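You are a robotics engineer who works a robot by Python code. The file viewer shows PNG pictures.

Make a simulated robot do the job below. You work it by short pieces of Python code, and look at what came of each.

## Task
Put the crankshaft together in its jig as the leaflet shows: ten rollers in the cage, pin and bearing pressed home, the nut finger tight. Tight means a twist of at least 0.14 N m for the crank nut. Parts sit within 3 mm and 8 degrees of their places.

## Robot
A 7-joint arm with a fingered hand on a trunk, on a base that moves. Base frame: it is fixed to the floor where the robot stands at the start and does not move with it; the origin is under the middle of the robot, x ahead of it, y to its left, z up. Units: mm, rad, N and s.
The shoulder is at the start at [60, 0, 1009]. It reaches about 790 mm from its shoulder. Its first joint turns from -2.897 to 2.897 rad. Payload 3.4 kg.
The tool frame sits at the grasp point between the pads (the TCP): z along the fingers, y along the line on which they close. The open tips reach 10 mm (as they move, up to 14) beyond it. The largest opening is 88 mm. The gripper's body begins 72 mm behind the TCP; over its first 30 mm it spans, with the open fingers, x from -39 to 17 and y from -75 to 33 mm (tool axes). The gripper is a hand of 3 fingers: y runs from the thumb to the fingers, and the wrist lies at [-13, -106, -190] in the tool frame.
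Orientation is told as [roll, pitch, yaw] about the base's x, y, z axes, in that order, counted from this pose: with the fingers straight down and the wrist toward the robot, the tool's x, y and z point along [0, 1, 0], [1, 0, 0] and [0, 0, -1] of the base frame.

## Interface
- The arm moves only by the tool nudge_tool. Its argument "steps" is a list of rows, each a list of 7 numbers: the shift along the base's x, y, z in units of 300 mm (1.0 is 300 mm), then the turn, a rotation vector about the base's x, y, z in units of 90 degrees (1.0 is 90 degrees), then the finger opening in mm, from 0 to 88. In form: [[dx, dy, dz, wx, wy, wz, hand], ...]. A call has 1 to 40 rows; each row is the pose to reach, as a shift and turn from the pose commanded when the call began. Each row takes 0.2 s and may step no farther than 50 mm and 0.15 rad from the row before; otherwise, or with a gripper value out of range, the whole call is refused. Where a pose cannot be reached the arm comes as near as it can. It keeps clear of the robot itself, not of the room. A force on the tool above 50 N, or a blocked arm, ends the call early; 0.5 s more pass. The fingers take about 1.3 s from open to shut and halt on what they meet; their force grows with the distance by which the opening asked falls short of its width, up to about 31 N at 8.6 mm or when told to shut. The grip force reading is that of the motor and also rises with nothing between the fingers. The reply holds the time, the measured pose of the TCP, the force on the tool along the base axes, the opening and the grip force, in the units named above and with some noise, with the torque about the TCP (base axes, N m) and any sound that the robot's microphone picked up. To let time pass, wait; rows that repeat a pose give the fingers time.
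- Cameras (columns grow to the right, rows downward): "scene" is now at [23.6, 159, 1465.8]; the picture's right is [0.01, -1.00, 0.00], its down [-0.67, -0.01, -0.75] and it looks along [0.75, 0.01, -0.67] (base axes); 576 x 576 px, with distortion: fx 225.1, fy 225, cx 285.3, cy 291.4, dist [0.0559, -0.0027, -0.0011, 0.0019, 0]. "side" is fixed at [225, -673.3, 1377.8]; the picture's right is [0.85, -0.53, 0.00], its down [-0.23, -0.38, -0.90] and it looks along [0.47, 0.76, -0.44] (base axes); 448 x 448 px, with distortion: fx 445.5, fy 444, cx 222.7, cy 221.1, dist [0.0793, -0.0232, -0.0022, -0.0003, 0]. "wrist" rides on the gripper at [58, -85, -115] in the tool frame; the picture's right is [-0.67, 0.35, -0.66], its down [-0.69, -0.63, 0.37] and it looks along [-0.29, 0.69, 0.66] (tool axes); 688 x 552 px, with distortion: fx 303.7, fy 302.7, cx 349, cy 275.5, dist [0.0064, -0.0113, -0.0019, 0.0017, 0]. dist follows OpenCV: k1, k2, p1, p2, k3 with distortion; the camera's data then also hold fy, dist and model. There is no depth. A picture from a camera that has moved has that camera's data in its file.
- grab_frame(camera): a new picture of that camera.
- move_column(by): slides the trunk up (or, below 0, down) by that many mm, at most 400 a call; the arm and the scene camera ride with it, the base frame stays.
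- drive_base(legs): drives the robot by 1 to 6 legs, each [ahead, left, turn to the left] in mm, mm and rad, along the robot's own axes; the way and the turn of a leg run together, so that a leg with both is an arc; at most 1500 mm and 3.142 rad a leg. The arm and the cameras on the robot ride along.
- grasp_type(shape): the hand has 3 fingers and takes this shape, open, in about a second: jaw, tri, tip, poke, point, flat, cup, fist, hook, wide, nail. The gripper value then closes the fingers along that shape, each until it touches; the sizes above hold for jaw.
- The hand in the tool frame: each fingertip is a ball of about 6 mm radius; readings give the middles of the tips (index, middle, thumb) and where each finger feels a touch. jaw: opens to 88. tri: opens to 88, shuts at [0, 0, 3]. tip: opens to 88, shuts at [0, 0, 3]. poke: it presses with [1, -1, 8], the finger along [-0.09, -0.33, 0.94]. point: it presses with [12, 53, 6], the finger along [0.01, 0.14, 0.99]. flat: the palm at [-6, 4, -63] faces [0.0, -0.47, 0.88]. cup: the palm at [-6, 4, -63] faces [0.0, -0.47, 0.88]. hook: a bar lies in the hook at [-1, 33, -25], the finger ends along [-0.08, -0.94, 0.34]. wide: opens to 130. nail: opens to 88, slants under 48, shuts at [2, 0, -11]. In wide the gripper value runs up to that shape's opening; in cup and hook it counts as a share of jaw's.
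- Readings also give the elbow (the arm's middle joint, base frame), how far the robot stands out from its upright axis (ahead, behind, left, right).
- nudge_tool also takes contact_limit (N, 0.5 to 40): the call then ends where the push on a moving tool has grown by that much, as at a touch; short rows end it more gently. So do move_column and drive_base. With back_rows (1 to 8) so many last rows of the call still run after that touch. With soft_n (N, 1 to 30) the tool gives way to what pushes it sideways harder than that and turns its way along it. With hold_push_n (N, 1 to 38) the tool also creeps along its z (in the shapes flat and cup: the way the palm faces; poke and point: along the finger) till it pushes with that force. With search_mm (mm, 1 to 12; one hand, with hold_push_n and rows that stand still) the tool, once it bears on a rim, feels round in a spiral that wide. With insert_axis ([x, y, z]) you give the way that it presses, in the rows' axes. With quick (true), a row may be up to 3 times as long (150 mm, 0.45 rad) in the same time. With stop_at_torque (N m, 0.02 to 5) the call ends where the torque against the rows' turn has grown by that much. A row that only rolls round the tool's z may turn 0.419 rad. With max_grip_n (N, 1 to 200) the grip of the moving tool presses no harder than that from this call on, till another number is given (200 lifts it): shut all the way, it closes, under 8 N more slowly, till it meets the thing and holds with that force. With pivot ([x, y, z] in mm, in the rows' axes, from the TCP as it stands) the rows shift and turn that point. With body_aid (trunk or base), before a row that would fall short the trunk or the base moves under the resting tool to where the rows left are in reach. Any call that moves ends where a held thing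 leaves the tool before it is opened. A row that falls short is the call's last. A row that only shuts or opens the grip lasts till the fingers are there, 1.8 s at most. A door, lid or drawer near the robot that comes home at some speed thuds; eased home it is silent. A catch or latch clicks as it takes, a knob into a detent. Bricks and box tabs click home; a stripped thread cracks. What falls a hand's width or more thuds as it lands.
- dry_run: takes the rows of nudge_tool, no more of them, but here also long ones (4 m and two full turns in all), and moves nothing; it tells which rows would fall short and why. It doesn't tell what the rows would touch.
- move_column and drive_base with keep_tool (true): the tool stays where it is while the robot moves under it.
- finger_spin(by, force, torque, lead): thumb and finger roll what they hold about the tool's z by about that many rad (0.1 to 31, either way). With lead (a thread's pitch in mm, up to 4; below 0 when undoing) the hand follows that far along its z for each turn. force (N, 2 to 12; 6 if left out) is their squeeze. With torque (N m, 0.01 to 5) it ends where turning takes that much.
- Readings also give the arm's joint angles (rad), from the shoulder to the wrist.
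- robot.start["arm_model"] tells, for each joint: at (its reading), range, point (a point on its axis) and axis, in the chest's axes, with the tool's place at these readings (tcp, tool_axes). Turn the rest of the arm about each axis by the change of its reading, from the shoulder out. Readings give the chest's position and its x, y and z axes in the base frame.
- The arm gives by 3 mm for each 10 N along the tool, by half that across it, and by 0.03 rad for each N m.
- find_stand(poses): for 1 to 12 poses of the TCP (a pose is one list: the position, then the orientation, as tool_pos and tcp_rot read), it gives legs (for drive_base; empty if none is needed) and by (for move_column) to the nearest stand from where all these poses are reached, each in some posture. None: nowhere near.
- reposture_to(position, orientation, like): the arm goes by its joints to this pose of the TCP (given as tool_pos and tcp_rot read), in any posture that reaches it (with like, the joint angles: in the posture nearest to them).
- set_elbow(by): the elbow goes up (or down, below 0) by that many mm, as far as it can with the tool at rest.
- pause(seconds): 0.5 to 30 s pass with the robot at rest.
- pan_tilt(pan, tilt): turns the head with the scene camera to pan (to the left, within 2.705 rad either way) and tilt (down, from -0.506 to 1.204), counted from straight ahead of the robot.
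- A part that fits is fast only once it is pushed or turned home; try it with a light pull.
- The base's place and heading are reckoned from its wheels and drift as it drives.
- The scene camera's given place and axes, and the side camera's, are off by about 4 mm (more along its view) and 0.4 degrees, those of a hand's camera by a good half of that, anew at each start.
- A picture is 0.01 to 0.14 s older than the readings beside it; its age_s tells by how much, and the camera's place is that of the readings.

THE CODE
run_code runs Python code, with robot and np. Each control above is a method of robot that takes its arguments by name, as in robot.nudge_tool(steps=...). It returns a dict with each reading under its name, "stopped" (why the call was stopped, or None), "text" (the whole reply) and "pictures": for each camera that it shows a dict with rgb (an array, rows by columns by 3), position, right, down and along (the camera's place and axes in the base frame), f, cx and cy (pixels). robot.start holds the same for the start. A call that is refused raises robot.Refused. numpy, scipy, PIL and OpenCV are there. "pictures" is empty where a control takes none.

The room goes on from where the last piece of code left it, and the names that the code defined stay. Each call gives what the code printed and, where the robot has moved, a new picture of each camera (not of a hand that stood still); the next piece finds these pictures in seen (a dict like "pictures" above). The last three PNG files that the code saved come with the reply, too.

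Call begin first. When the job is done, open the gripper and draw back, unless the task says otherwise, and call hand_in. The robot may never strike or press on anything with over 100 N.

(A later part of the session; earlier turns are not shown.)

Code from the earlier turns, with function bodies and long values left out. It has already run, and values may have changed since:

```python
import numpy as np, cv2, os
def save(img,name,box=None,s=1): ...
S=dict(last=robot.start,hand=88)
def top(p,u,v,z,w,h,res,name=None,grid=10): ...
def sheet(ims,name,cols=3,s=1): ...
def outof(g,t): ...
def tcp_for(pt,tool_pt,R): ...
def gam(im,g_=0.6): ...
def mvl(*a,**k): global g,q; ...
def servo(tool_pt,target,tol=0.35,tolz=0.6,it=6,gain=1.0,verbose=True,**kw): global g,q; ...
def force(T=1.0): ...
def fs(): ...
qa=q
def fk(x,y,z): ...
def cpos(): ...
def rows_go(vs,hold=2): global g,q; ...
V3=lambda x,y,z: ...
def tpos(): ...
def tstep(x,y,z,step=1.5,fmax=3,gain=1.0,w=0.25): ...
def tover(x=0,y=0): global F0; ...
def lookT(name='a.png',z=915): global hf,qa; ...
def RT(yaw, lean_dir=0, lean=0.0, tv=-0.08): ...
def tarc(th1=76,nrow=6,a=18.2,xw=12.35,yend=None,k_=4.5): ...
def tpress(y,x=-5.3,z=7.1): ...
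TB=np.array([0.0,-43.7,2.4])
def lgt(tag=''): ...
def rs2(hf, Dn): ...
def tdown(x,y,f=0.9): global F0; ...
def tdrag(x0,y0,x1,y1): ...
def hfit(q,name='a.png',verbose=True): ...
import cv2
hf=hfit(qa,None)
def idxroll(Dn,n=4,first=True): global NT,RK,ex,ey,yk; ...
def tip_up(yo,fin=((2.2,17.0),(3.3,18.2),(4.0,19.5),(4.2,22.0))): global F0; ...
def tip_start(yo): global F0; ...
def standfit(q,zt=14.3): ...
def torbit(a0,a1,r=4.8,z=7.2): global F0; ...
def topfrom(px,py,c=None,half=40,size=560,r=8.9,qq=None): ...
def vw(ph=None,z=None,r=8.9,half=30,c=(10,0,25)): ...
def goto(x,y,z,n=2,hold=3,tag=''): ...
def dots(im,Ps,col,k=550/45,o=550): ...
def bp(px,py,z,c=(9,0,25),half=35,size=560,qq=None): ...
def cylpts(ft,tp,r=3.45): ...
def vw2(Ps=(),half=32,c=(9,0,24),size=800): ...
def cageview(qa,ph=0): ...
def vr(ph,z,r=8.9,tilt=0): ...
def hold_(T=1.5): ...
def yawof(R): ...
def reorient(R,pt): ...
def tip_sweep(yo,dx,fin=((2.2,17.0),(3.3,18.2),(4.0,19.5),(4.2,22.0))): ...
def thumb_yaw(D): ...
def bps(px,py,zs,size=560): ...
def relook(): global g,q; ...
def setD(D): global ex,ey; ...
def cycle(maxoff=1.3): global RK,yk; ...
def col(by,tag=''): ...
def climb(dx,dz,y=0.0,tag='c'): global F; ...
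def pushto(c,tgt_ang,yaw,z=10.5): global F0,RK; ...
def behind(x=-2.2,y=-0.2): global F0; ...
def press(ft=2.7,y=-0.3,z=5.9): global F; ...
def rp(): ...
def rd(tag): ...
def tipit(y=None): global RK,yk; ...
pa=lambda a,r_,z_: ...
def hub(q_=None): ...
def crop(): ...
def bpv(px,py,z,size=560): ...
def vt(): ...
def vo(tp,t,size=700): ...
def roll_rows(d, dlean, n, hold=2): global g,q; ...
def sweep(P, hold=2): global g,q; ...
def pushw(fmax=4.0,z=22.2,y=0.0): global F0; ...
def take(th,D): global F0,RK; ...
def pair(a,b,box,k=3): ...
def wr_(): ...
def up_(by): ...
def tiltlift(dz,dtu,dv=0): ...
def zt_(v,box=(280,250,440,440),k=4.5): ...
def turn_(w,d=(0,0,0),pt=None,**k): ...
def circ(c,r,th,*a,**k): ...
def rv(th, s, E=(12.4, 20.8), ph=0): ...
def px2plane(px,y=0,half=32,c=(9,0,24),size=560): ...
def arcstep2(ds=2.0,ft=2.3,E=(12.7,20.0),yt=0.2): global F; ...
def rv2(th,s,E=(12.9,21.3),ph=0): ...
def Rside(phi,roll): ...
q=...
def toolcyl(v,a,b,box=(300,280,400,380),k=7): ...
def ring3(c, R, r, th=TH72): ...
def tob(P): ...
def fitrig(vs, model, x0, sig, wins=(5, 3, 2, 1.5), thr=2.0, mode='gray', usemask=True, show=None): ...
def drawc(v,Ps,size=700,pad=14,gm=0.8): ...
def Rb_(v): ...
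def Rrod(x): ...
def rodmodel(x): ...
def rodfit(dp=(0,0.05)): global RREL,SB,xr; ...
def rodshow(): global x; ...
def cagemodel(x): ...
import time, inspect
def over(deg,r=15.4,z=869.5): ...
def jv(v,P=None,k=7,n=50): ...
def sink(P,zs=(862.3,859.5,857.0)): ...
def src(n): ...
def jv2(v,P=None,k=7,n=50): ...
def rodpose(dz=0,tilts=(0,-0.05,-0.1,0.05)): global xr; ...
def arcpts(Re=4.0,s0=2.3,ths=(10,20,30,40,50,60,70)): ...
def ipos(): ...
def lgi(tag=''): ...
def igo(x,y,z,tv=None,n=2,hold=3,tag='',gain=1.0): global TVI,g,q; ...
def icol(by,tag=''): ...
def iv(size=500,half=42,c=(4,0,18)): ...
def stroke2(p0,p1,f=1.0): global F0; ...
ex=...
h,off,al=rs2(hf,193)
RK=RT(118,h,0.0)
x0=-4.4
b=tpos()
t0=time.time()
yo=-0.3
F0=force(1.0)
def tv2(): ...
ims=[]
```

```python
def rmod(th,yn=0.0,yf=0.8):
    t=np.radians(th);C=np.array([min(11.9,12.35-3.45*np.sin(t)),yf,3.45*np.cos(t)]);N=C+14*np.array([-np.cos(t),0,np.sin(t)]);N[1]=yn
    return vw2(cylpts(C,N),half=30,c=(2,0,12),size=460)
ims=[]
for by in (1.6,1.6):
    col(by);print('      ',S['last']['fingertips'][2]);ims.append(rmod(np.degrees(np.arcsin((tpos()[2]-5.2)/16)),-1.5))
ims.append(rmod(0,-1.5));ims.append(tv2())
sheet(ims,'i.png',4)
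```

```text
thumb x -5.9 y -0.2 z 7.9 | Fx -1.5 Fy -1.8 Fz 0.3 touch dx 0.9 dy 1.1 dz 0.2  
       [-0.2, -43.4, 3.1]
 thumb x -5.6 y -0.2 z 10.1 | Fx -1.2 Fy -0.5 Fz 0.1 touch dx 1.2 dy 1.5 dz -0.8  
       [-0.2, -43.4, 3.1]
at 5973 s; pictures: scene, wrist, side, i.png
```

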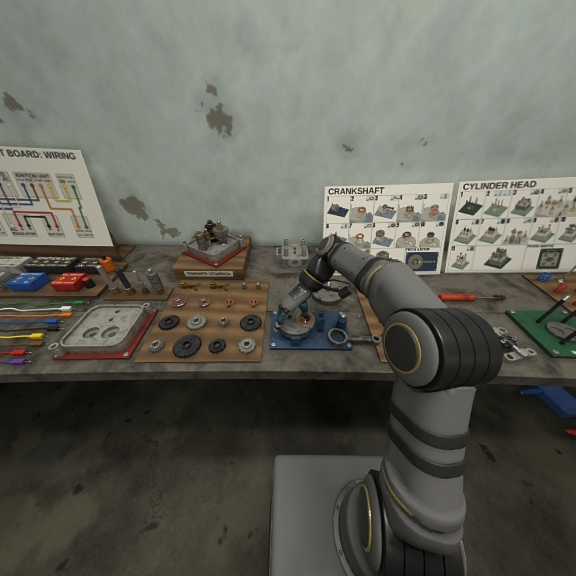

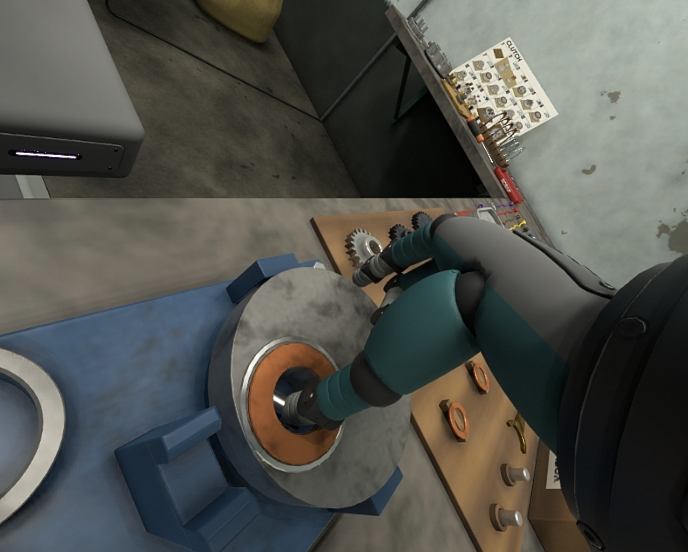

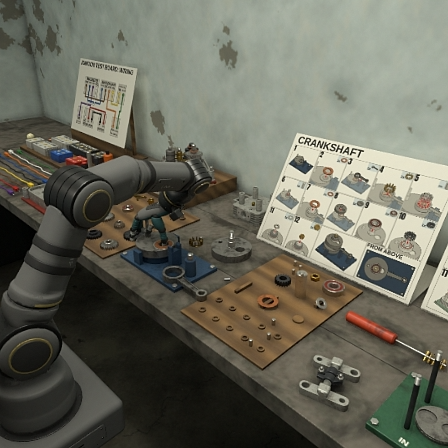

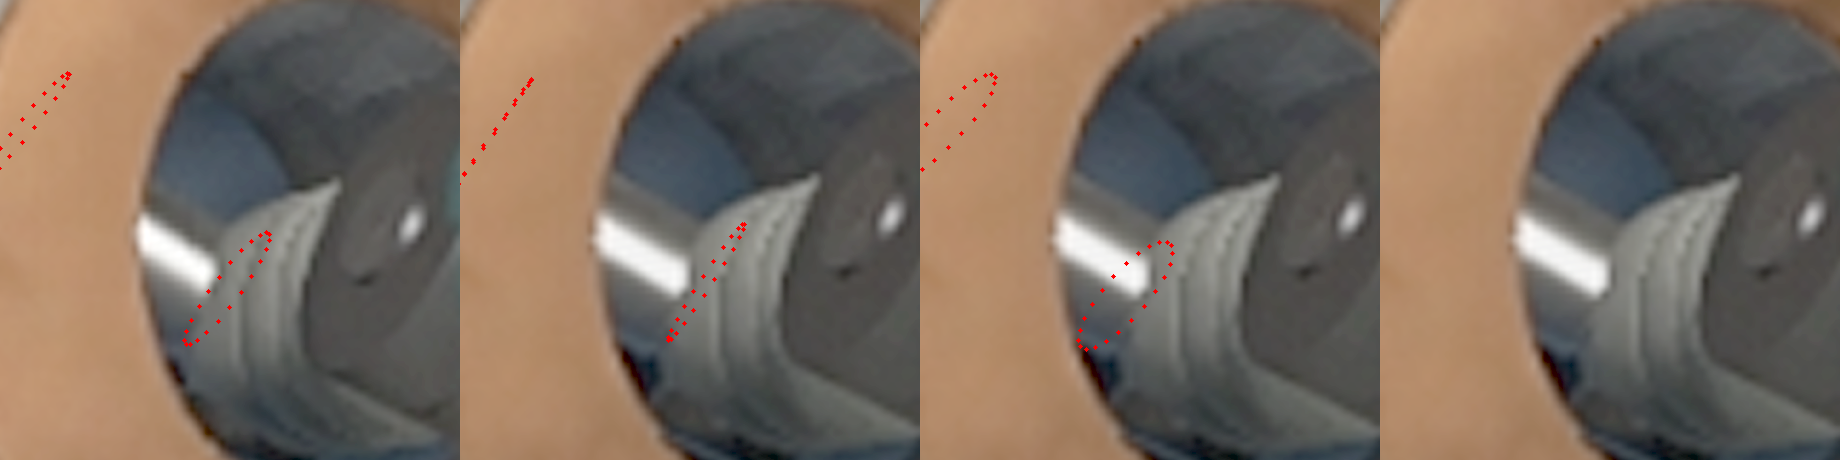

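```python
ims=[];Re=3.7
for th in (27,37,47,57):
    p=arcpts(Re=Re,s0=1.9,ths=(th,))[0];b=tpos();F=fs()-F0
    rows_go([V3((p[0]-b[0])*k/2,(-0.3-b[1])*0.5*k/2,(p[1]-b[2])*k/2) for k in (1,2)],hold=3);lgt('th %d'%th);print('      ',S['last']['fingertips'][2]);ims.append(rmod(th,-1.0))
    F=fs()-F0;f=np.hypot(F@ex,F[2]);b=tpos();a_=np.array([-np.cos(np.radians(th)),np.sin(np.radians(th))])
    if not (S['last'].get('touch') or [None]*3)[2]: break
    Re=np.clip(Re+(b[[0,2]]-p)@a_*0.5+(f-2.2)*0.3,2.6,4.6)
sheet(ims,'i.png',4)
```

```text
th 27 thumb x -5.1 y -0.2 z 11.0 | Fx -2.9 Fy -0.6 Fz 0.8 touch dx 2.4 dy 1.4 dz -2.1  
       [-0.6, -44.2, 1.5]
th 37 thumb x -4.2 y -0.0 z 13.1 | Fx -2.4 Fy -0.6 Fz 1.2 touch dx 3.0 dy -0.9 dz -3.5  
       [-1.0, -42.7, 3.3]
th 47 thumb x -3.6 y -1.1 z 14.0 | Fx -2.2 Fy -0.7 Fz 1.5 touch dx 3.5 dy 1.0 dz -4.2  
       [-0.1, -43.9, 3.3]
th 57 thumb x -2.5 y -0.7 z 16.1 | Fx -1.5 Fy -0.6 Fz 1.5 touch dx 3.8 dy 0.4 dz -4.7  
       [-0.1, -43.9, 3.3]
at 5977 s; pictures: scene, wrist, side, i.png
```

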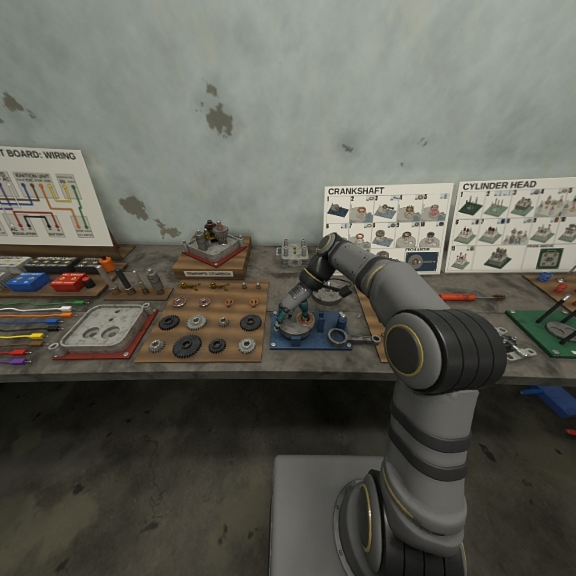

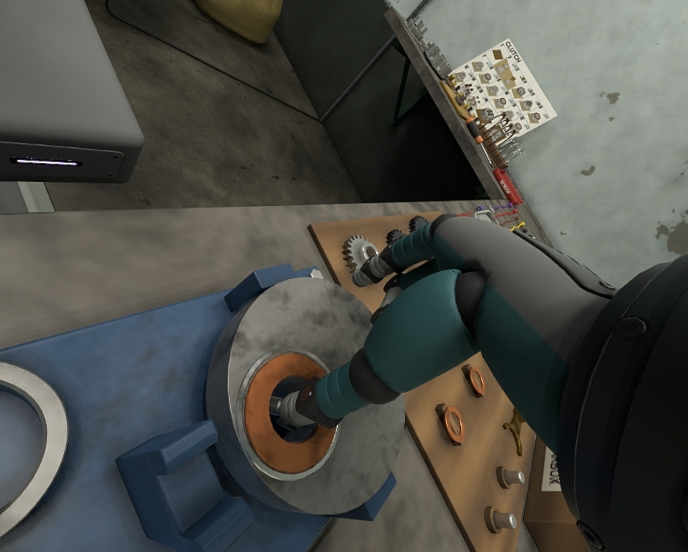

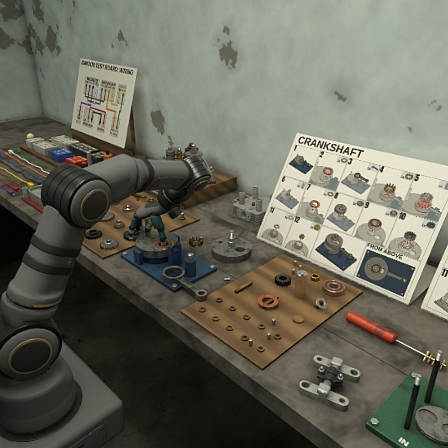

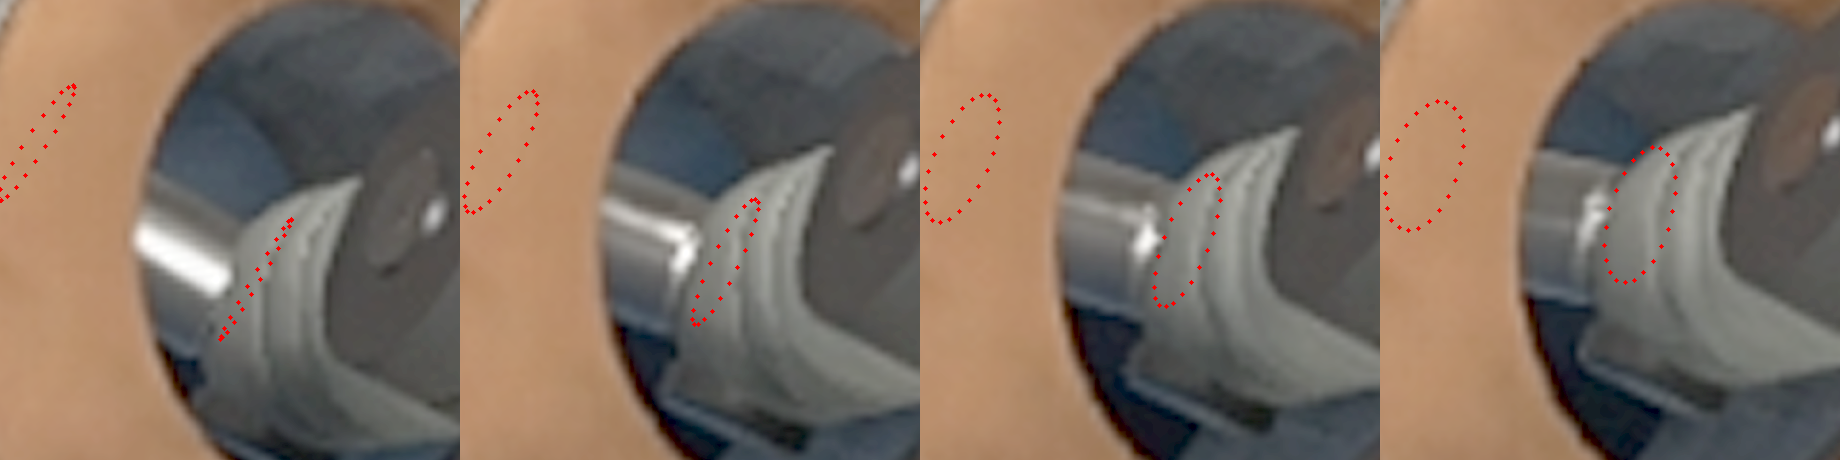

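```python
ims=[]
for (x,z),th in (((-0.9,16.9),65),((0.8,17.5),74)):
    b=tpos();rows_go([V3((x-b[0])*k/2,(-0.2-b[1])*0.5*k/2,(z-b[2])*k/2) for k in (1,2)],hold=3);lgt('th %d'%th);ims.append(rmod(th,0))
b=tpos();rows_go([V3(x-b[0],0,z-b[2]) for x,z in ((2.0,18.0),(3.0,18.6),(3.6,19.6),(3.7,21),(3.5,23))],hold=2);lgt('fin');ims.append(rmod(90,0.8))
rows_go([V3(-1,0,3),V3(-3,0,10)],hold=1);im=lookT(None);c=standfit(qa);ims.append(cv2.resize(im,(460,460)))
sheet(ims,'i.png',4)
```

```text
th 65 thumb x -0.4 y -0.4 z 17.4 | Fx -1.6 Fy -0.4 Fz 1.9 touch dx 3.0 dy 2.2 dz -4.4  
th 74 thumb x 0.8 y -0.2 z 17.7 | Fx -1.0 Fy 0.0 Fz 2.3 touch dx 5.0 dy 2.8 dz -4.5  
fin thumb x 4.3 y 0.5 z 23.0 | Fx -0.9 Fy 0.0 Fz 0.3   
c [-3.8 -4.8] head 263 along 5.3 off -3.2 len 5.5 wid 4.9 dn 1.2
standing at [-5.  -5.1] ang -134 r 7.1 area 18.9
at 5986 s; pictures: scene, wrist, side, i.png
```

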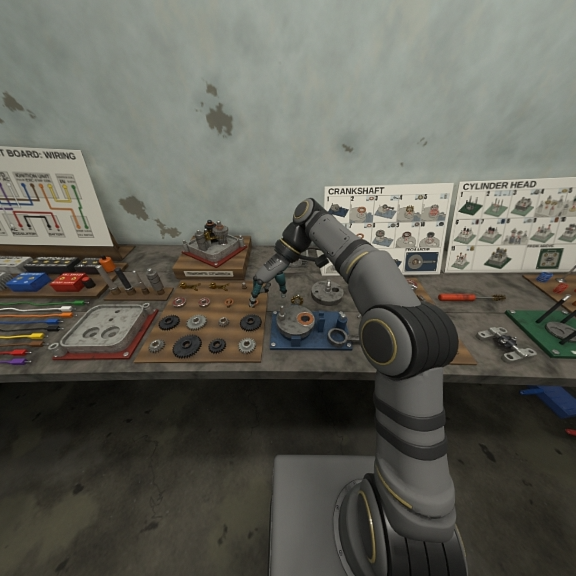

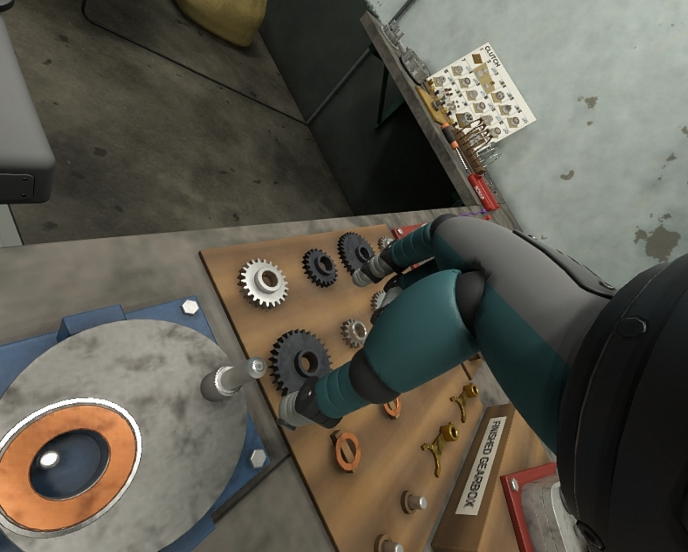

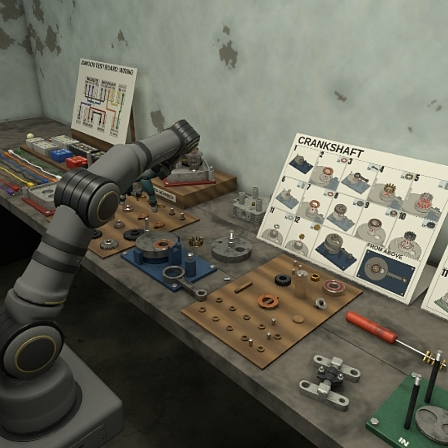

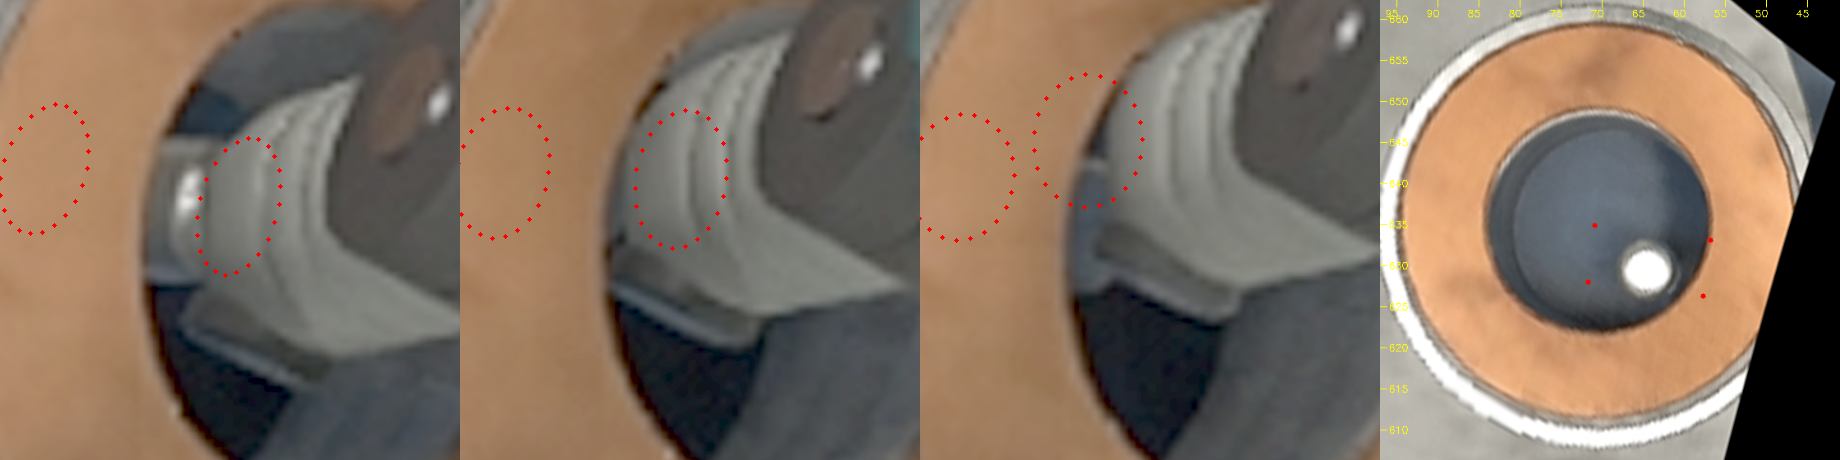

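```python
t0=time.time();D=226;setD(D);RK=RT(131,D+180,0.15);y0=0.2
mvl(d=(0,0,10));mvl(tcp_for(fk(-2,y0,70),TB,RK),RK);mvl(d=fk(-2.2,y0,42)-outof(q,TB),step=10);print(q['nin'],q['sig'],S['last']['joint angles'])
mvl(d=fk(-2.4,y0,25)-outof(q,TB),step=4);servo(TB,fk(-2.5,y0,22),tol=0.5,tolz=1.0,it=3,verbose=False);F0=force(1.5);lgt();ims=[vr(0,14.2,r=7.1)]
for z in (13,6.6): col(z-tpos()[2])
goto(-0.8,y0,6.4,tag='touch');ims.append(vr(0,14.2,r=8.2))
goto(0.7,0.3,6.3,n=3,hold=3,tag='roll');F=hold_(0.8);relook();ims.append(vr(0,14.2));sheet(ims,'i.png',cols=3);print(S['last']['fingertips'],time.time()-t0)
```

```text
51 0.1081062986676104 [0.115, 0.518, 0.419, 1.241, 0.403, 1.829, -1.904]
 thumb x -2.0 y -0.3 z 21.3 | Fx 0.0 Fy 0.0 Fz 0.0   
 thumb x -2.0 y -0.4 z 13.8 | Fx -0.7 Fy -0.3 Fz 0.1   
 thumb x -2.1 y -0.5 z 6.1 | Fx 0.6 Fy -0.1 Fz -0.7   
touch thumb x -0.9 y 0.4 z 6.7 | Fx -0.3 Fy -0.1 Fz 0.1   
roll thumb x 0.7 y 0.5 z 6.0 | Fx -0.7 Fy 0.1 Fz 0.3 touch dx 3.8 dy -0.1 dz -2.4  
held ang -9 thumb x 0.7 y 0.5 z 6.0 | Fx -1.2 Fy 0.2 Fz -0.1 touch dx 4.8 dy 0.2 dz -1.4  
[[0.4, 42.9, 3.1], [-6.7, -3.4, -40.1], [-0.2, -42.9, 1.9]] 27.417089223861694
at 5999 s; pictures: scene, wrist, side, i.png
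```

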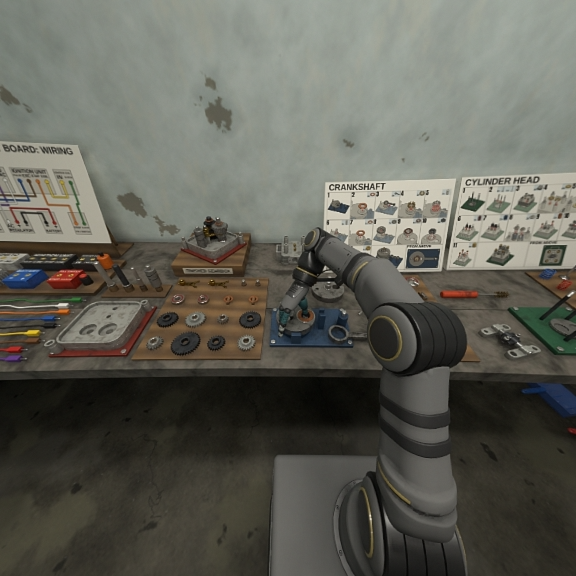

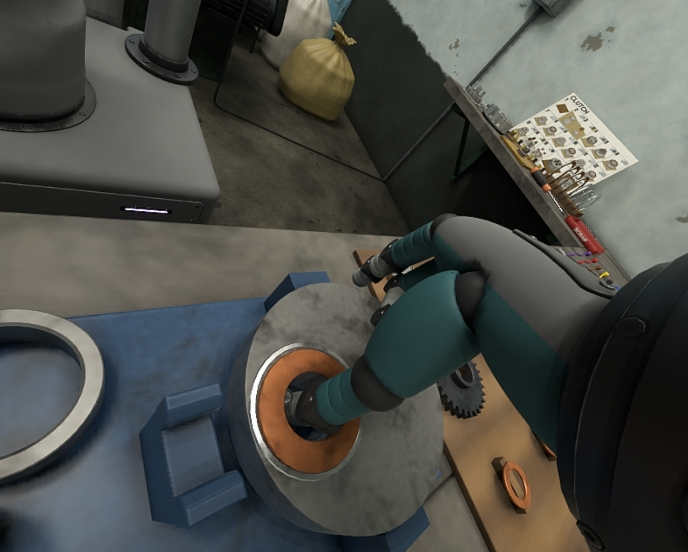

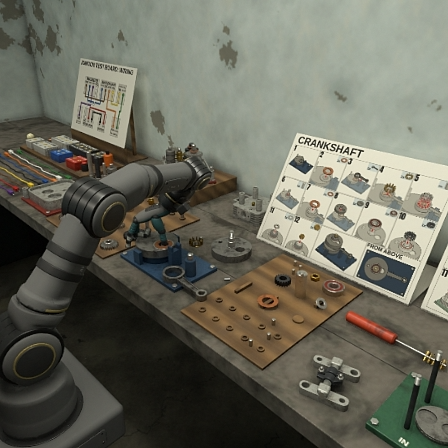

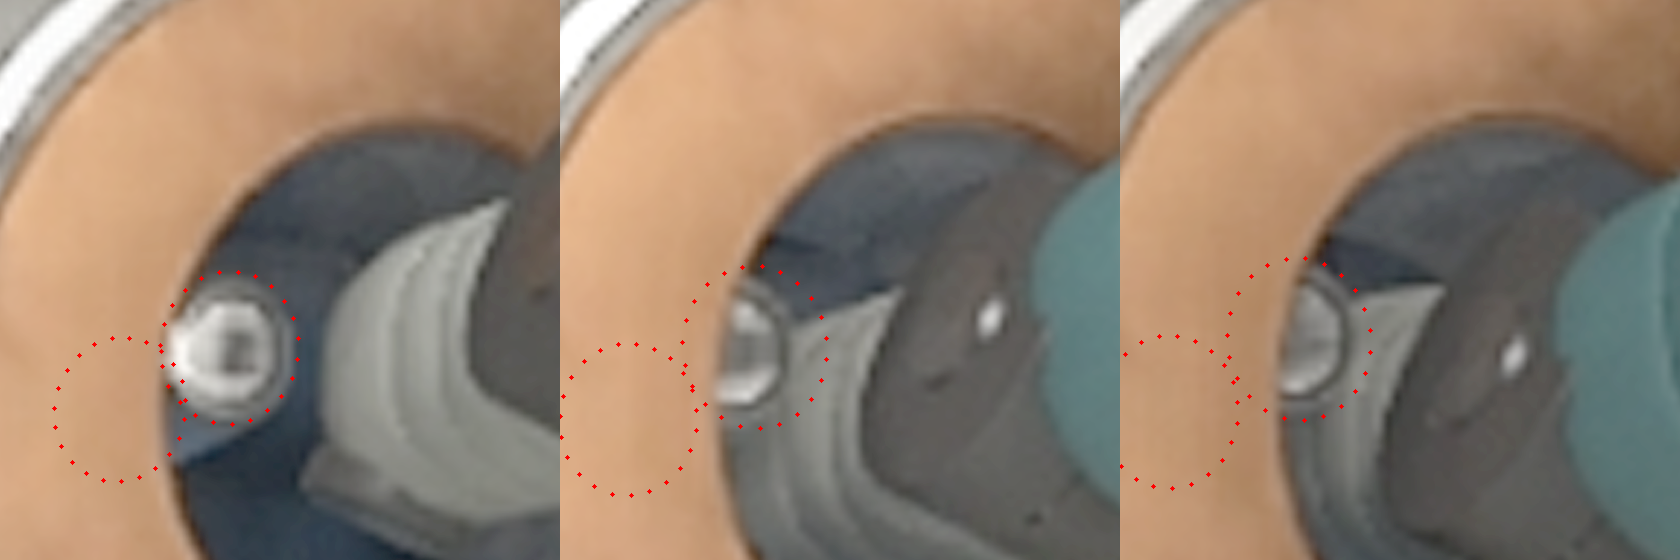

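```python
rows_go([V3(0.4,-0.05,0.1),V3(0.8,-0.1,0.2)],hold=3);F=hold_(0.8);relook();lgt();ims=[vr(0,14.2)]
if -(F@ex)<1.5: rows_go([V3(0.5,0,0)],hold=3);F=hold_(0.8);relook();lgt()
z0=tpos()[2];col(5.0);ims.append(vr(0,14.2+tpos()[2]-z0))
if (S['last'].get('touch') or [None]*3)[2]: col(4.0);ims.append(vr(0,14.2+tpos()[2]-z0))
sheet(ims,'i.png',cols=3);print(S['last']['fingertips'])
```

```text
held ang 10 thumb x 1.6 y -0.0 z 6.0 | Fx -1.7 Fy -0.3 Fz 0.9 touch dx 3.0 dy 1.5 dz -1.9  
 thumb x 1.4 y -0.0 z 5.9 | Fx -1.7 Fy -0.3 Fz 0.9 touch dx 3.0 dy 1.5 dz -1.9  
 thumb x 1.2 y 0.1 z 10.6 | Fx -2.3 Fy 0.1 Fz -0.4 touch dx 5.8 dy 0.3 dz 0.7  
 thumb x 1.1 y 0.3 z 14.2 | Fx -2.7 Fy -0.4 Fz -0.7 touch dx 5.0 dy 0.1 dz -0.3  
[[0.4, 42.9, 3.1], [-6.7, -3.4, -40.1], [0.2, -43.5, 2.1]]
at 6003 s; pictures: scene, wrist, side, i.png
```

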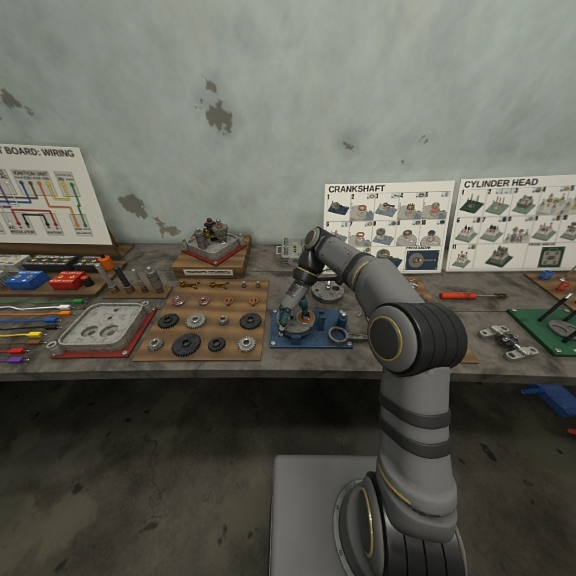

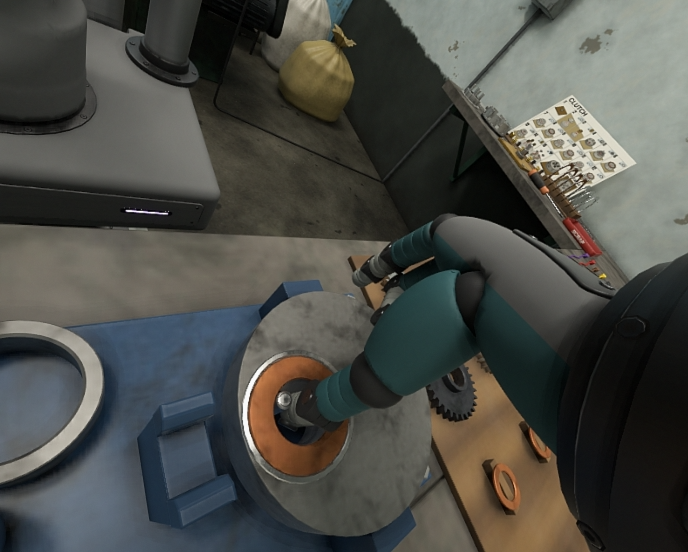

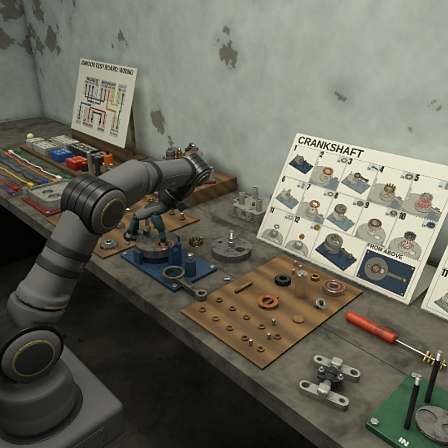

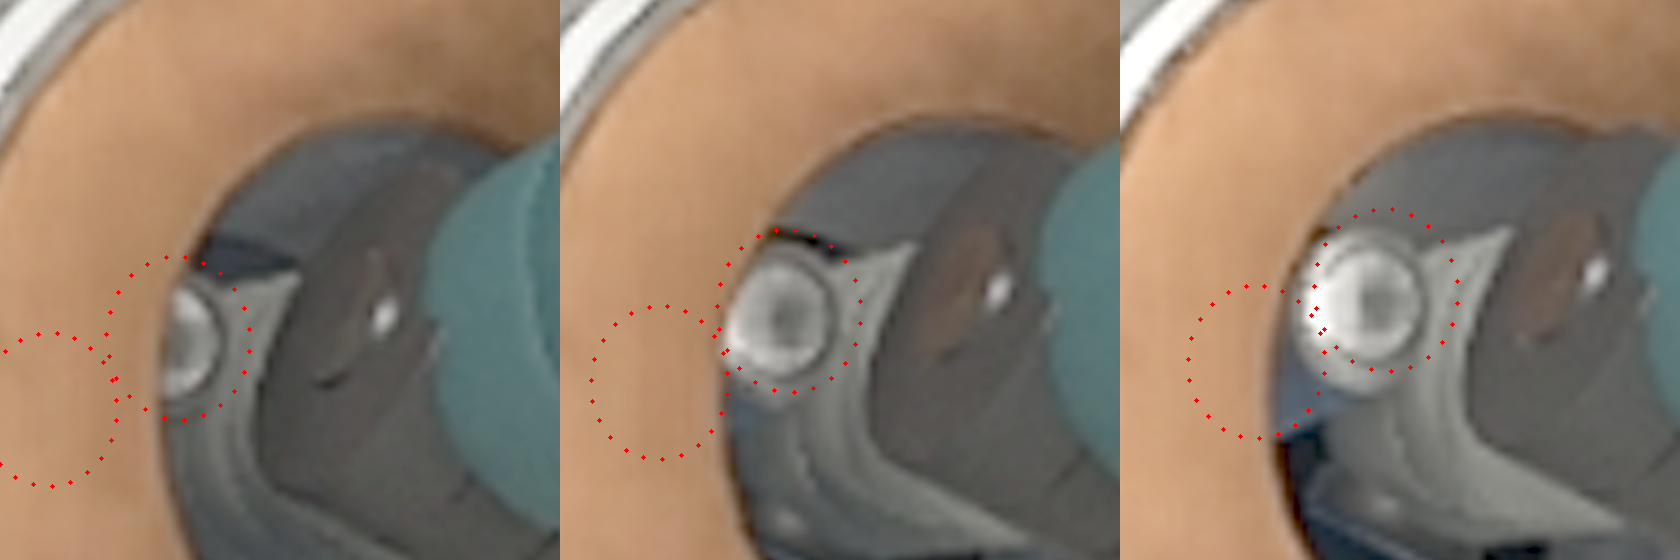

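```python
ims=[]
for by in (3.4,3.0):
    col(by);ims.append(rv(0,20.8-(tpos()[2]-8.0)))
    if not (S['last'].get('touch') or [None]*3)[2]: break
F=hold_(0.5);relook();ims.append(vw2((),half=36,c=(10,0,25),size=560));sheet(ims,'i.png',cols=3)
```

```text
thumb x 1.0 y 0.5 z 17.8 | Fx -1.3 Fy -0.6 Fz -0.4 touch dx 4.9 dy 1.6 dz 0.3  
 thumb x 1.0 y 0.6 z 21.3 | Fx -1.7 Fy -0.1 Fz 0.3 touch dx 5.4 dy 1.0 dz -0.9  
held ang 6 thumb x 1.0 y 0.6 z 21.3 | Fx -1.7 Fy -0.2 Fz 0.3 touch dx 4.5 dy 1.6 dz -0.5
at 6004 s; pictures: scene, wrist, side, i.png
```

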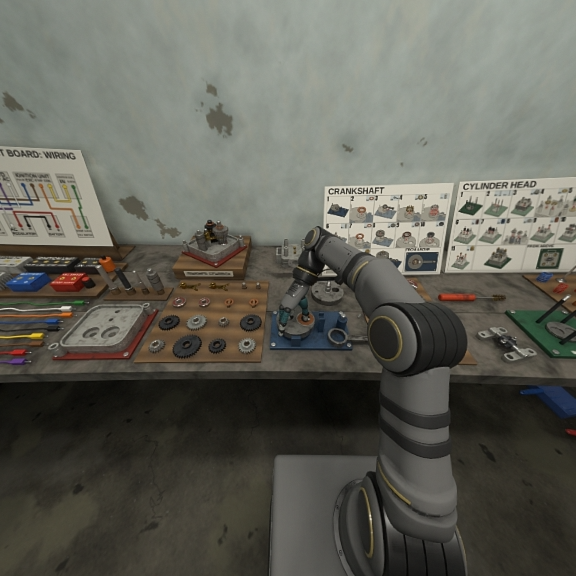

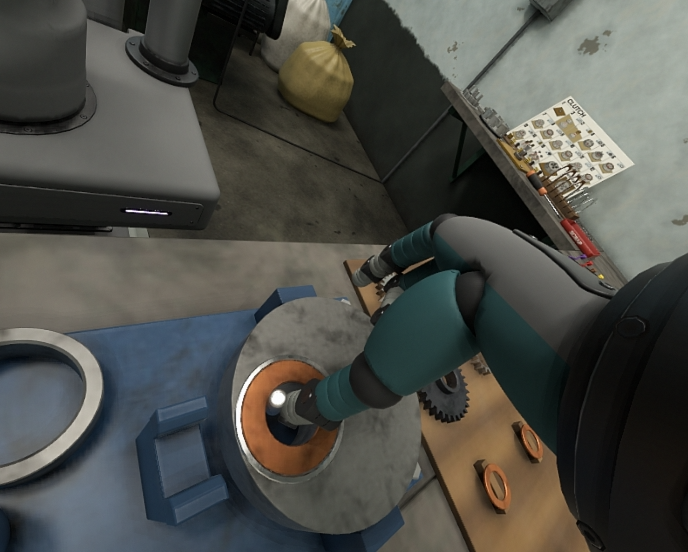

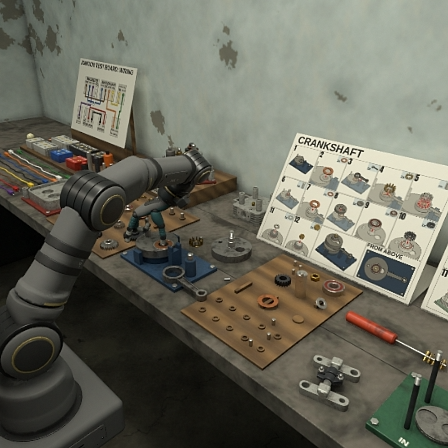

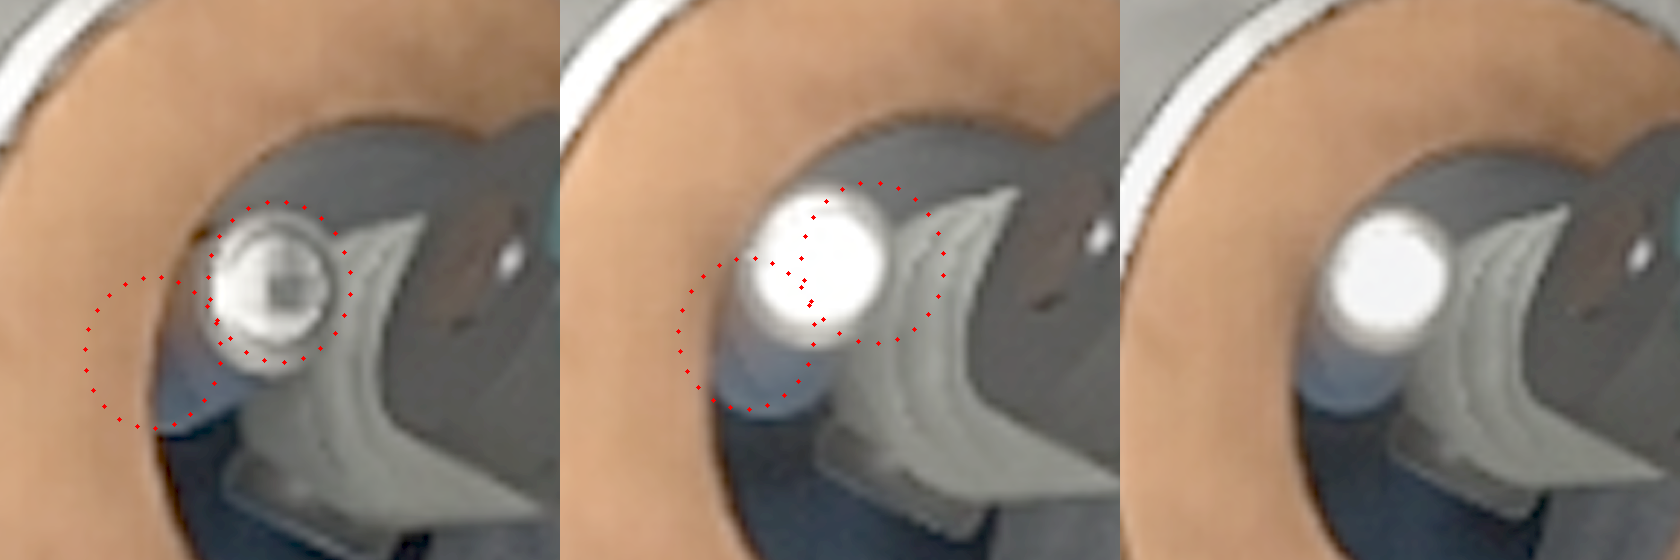

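```python
ims=[]
for k in range(5):
    al=arcstep2(ds=2.0,ft=2.2,E=(12.7,20.1),yt=0.4);ims.append(vw2((),half=36,c=(12,0,25),size=380))
    if np.hypot(F@ex,F[2])<0.7: break
sheet(ims,'i.png',cols=5)
```

```text
held ang 2 thumb x 1.5 y 0.2 z 22.6 | Fx -1.9 Fy -0.1 Fz 0.4 touch dx 4.8 dy 1.2 dz -1.8  
   alpha 12 rho 11.6 f 2.0 fdir 10
held ang 16 thumb x 1.9 y 1.1 z 25.2 | Fx -2.3 Fy -0.7 Fz 0.7 touch dx 5.0 dy 0.4 dz -2.8  
   alpha 24 rho 11.9 f 2.4 fdir 16
held ang 4 thumb x 3.0 y 0.5 z 27.6 | Fx -1.8 Fy -0.1 Fz 1.4 touch dx 4.2 dy -0.8 dz -3.4  
   alpha 38 rho 12.5 f 2.3 fdir 39
held ang 2 thumb x 4.1 y -0.1 z 29.0 | Fx -1.2 Fy -0.0 Fz 0.4 touch dx 3.4 dy 0.1 dz -4.0  
   alpha 46 rho 12.4 f 1.2 fdir 19
held ang 8 thumb x 6.4 y 0.0 z 30.0 | Fx -2.0 Fy -0.3 Fz 2.1 touch dx 2.4 dy 0.6 dz -4.6  
   alpha 57 rho 11.7 f 2.9 fdir 47
at 6014 s; pictures: scene, wrist, side, i.png
```

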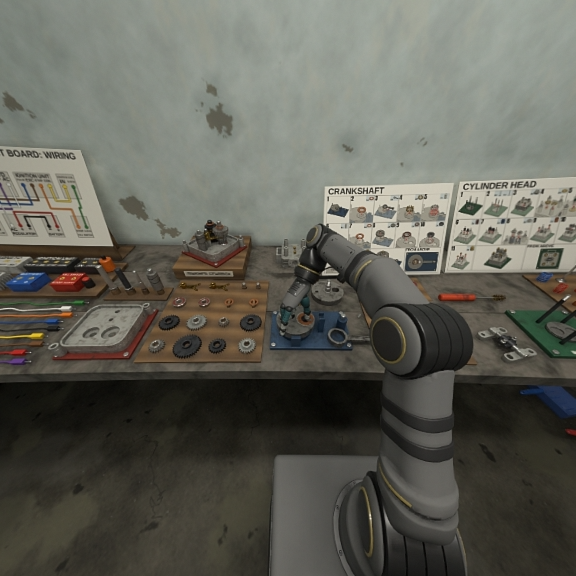

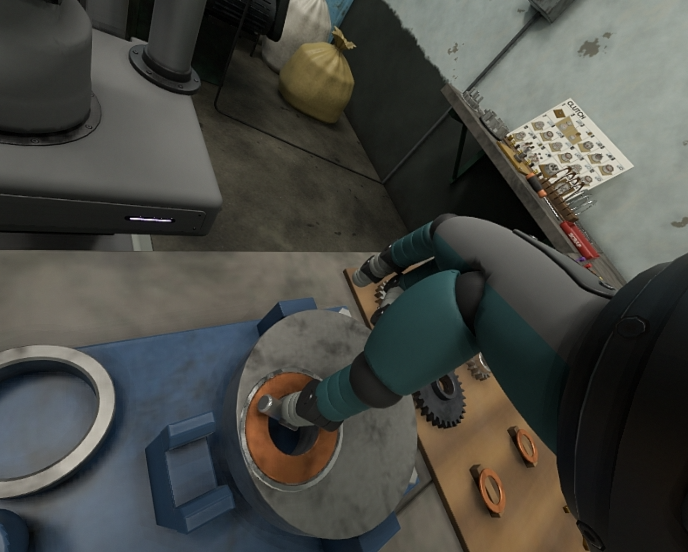

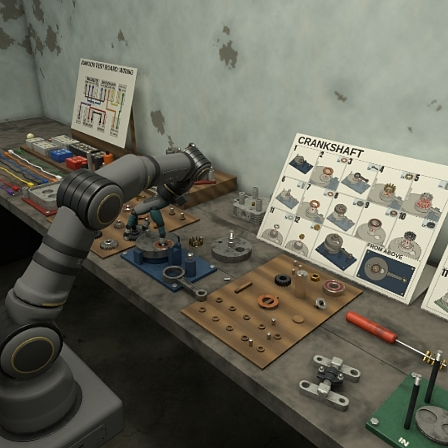

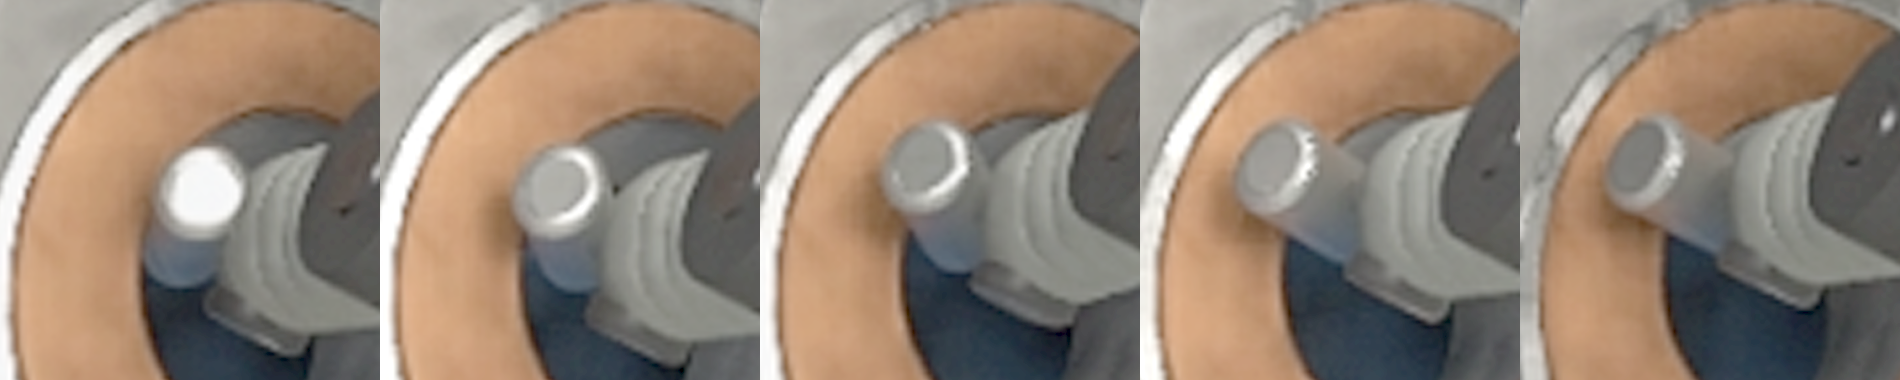

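```python
print([px2plane((125,165),y,36,(12,0,25),380).round(1) for y in (0,0.5,-0.5)])
ims=[]
for k in range(3):
    al=arcstep2(ds=1.8,ft=1.7,E=(12.9,20.6),yt=0.2);ims.append(vw2((),half=36,c=(14,0,25),size=500))
    if np.hypot(F@ex,F[2])<0.6 or al>82: break
sheet(ims,'i.png',cols=3)
```

```text
[array([17.2, 23.4]), array([17.6, 24.7]), array([16.9, 22. ])]
held ang -10 thumb x 7.8 y -0.0 z 31.4 | Fx -1.7 Fy 0.3 Fz 2.7 touch dx 1.4 dy 0.9 dz -4.2  
   alpha 65 rho 11.9 f 3.2 fdir 58
held ang -11 thumb x 8.5 y 0.2 z 32.7 | Fx -1.2 Fy 0.2 Fz 1.3 touch dx 2.7 dy 0.5 dz -4.8  
   alpha 69 rho 12.3 f 1.8 fdir 48
held ang 7 thumb x 11.2 y 0.6 z 33.1 | Fx -0.5 Fy -0.1 Fz 2.3 touch dx 0.9 dy -0.5 dz -5.8  
   alpha 82 rho 12.7 f 2.3 fdir 78
at 6020 s; pictures: scene, wrist, side, i.png
```

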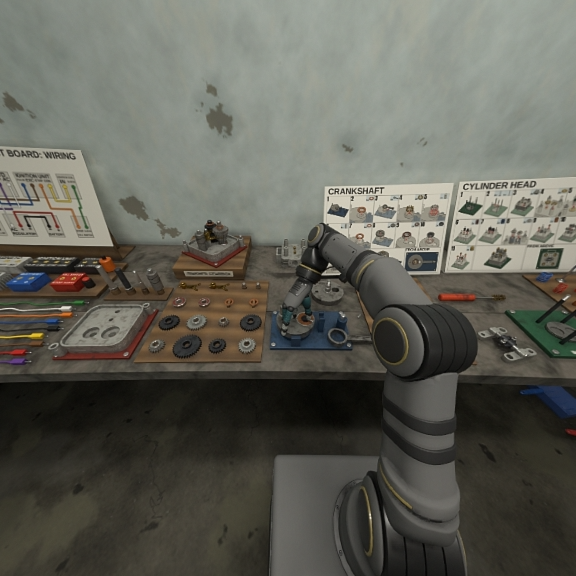

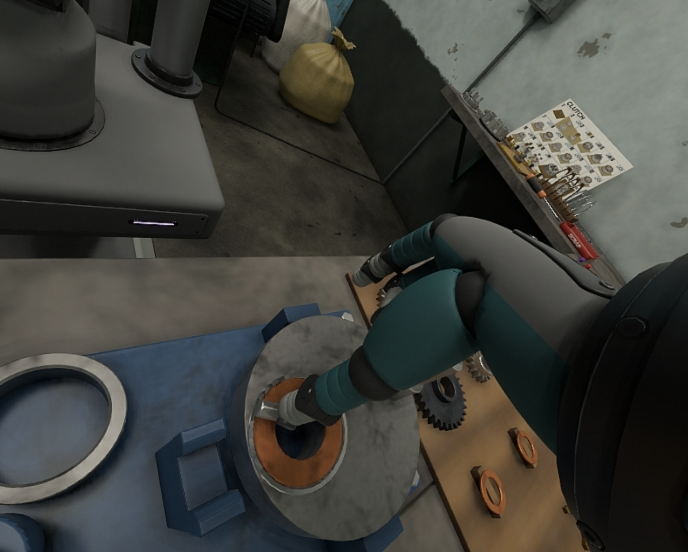

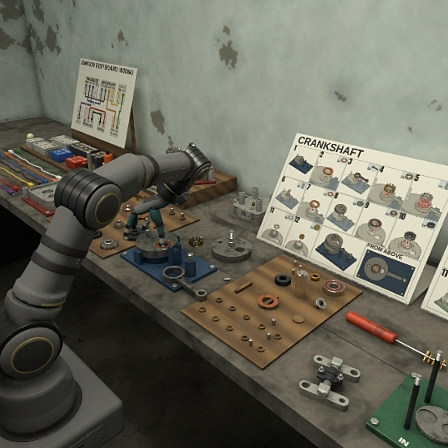

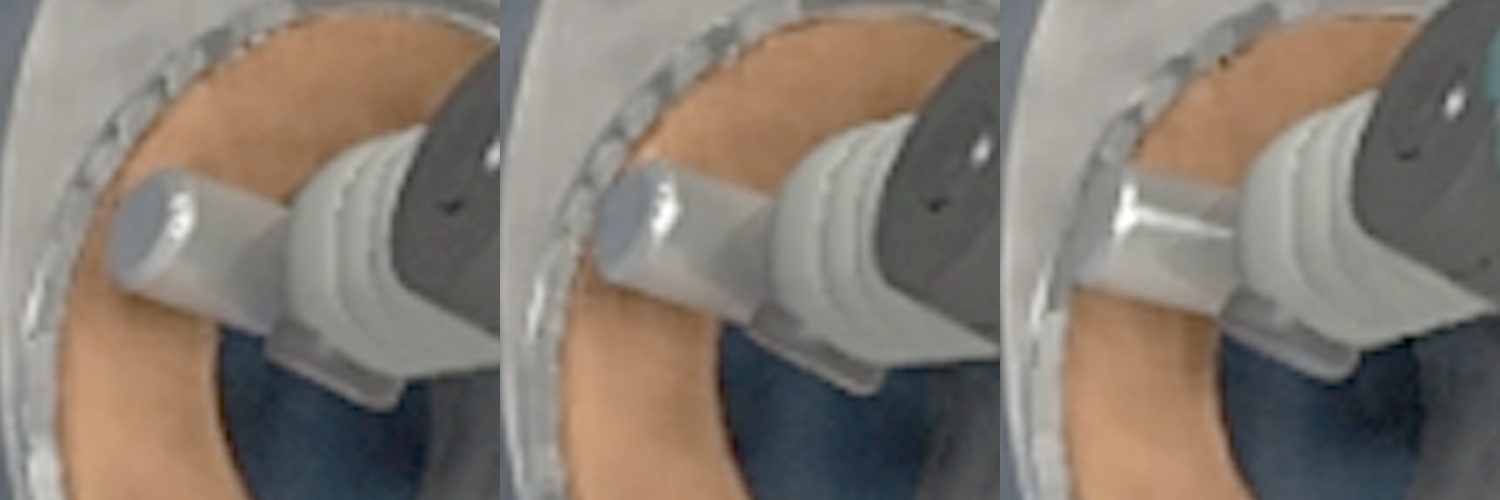

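```python
rows_go([V3(0.6,0,0.1),V3(1.2,0,0.2)],hold=2);lgt()
for by in (1.0,1.0,3.0): col(by)
im=vw2((),half=46,c=(13,0,25),size=700)
mvl(d=(0,0,25),step=5,max_grip_n=20);lookT(None)
sheet([im,gam(top(qa,624,60,855.8,50,50,14,grid=5),0.85)],'i.png',2)
```

```text
thumb x 12.7 y 0.0 z 33.1 | Fx -0.2 Fy 0.0 Fz 1.3 touch dx 1.2 dy 0.7 dz -5.8  
 thumb x 13.1 y 0.3 z 33.8 | Fx 0.2 Fy 0.0 Fz 0.9 touch dx 0.5 dy 0.3 dz -7.6  
 thumb x 12.9 y 1.2 z 34.4 | Fx -0.5 Fy -0.7 Fz 0.2   
 thumb x 12.5 y 0.8 z 37.0 | Fx -0.0 Fy 0.8 Fz 0.5   
c [ 6.5 -1.7] head 34 along 4.4 off -5.0 len 13.6 wid 9.7 dn -0.3
at 6026 s; pictures: scene, wrist, side, i.png
```

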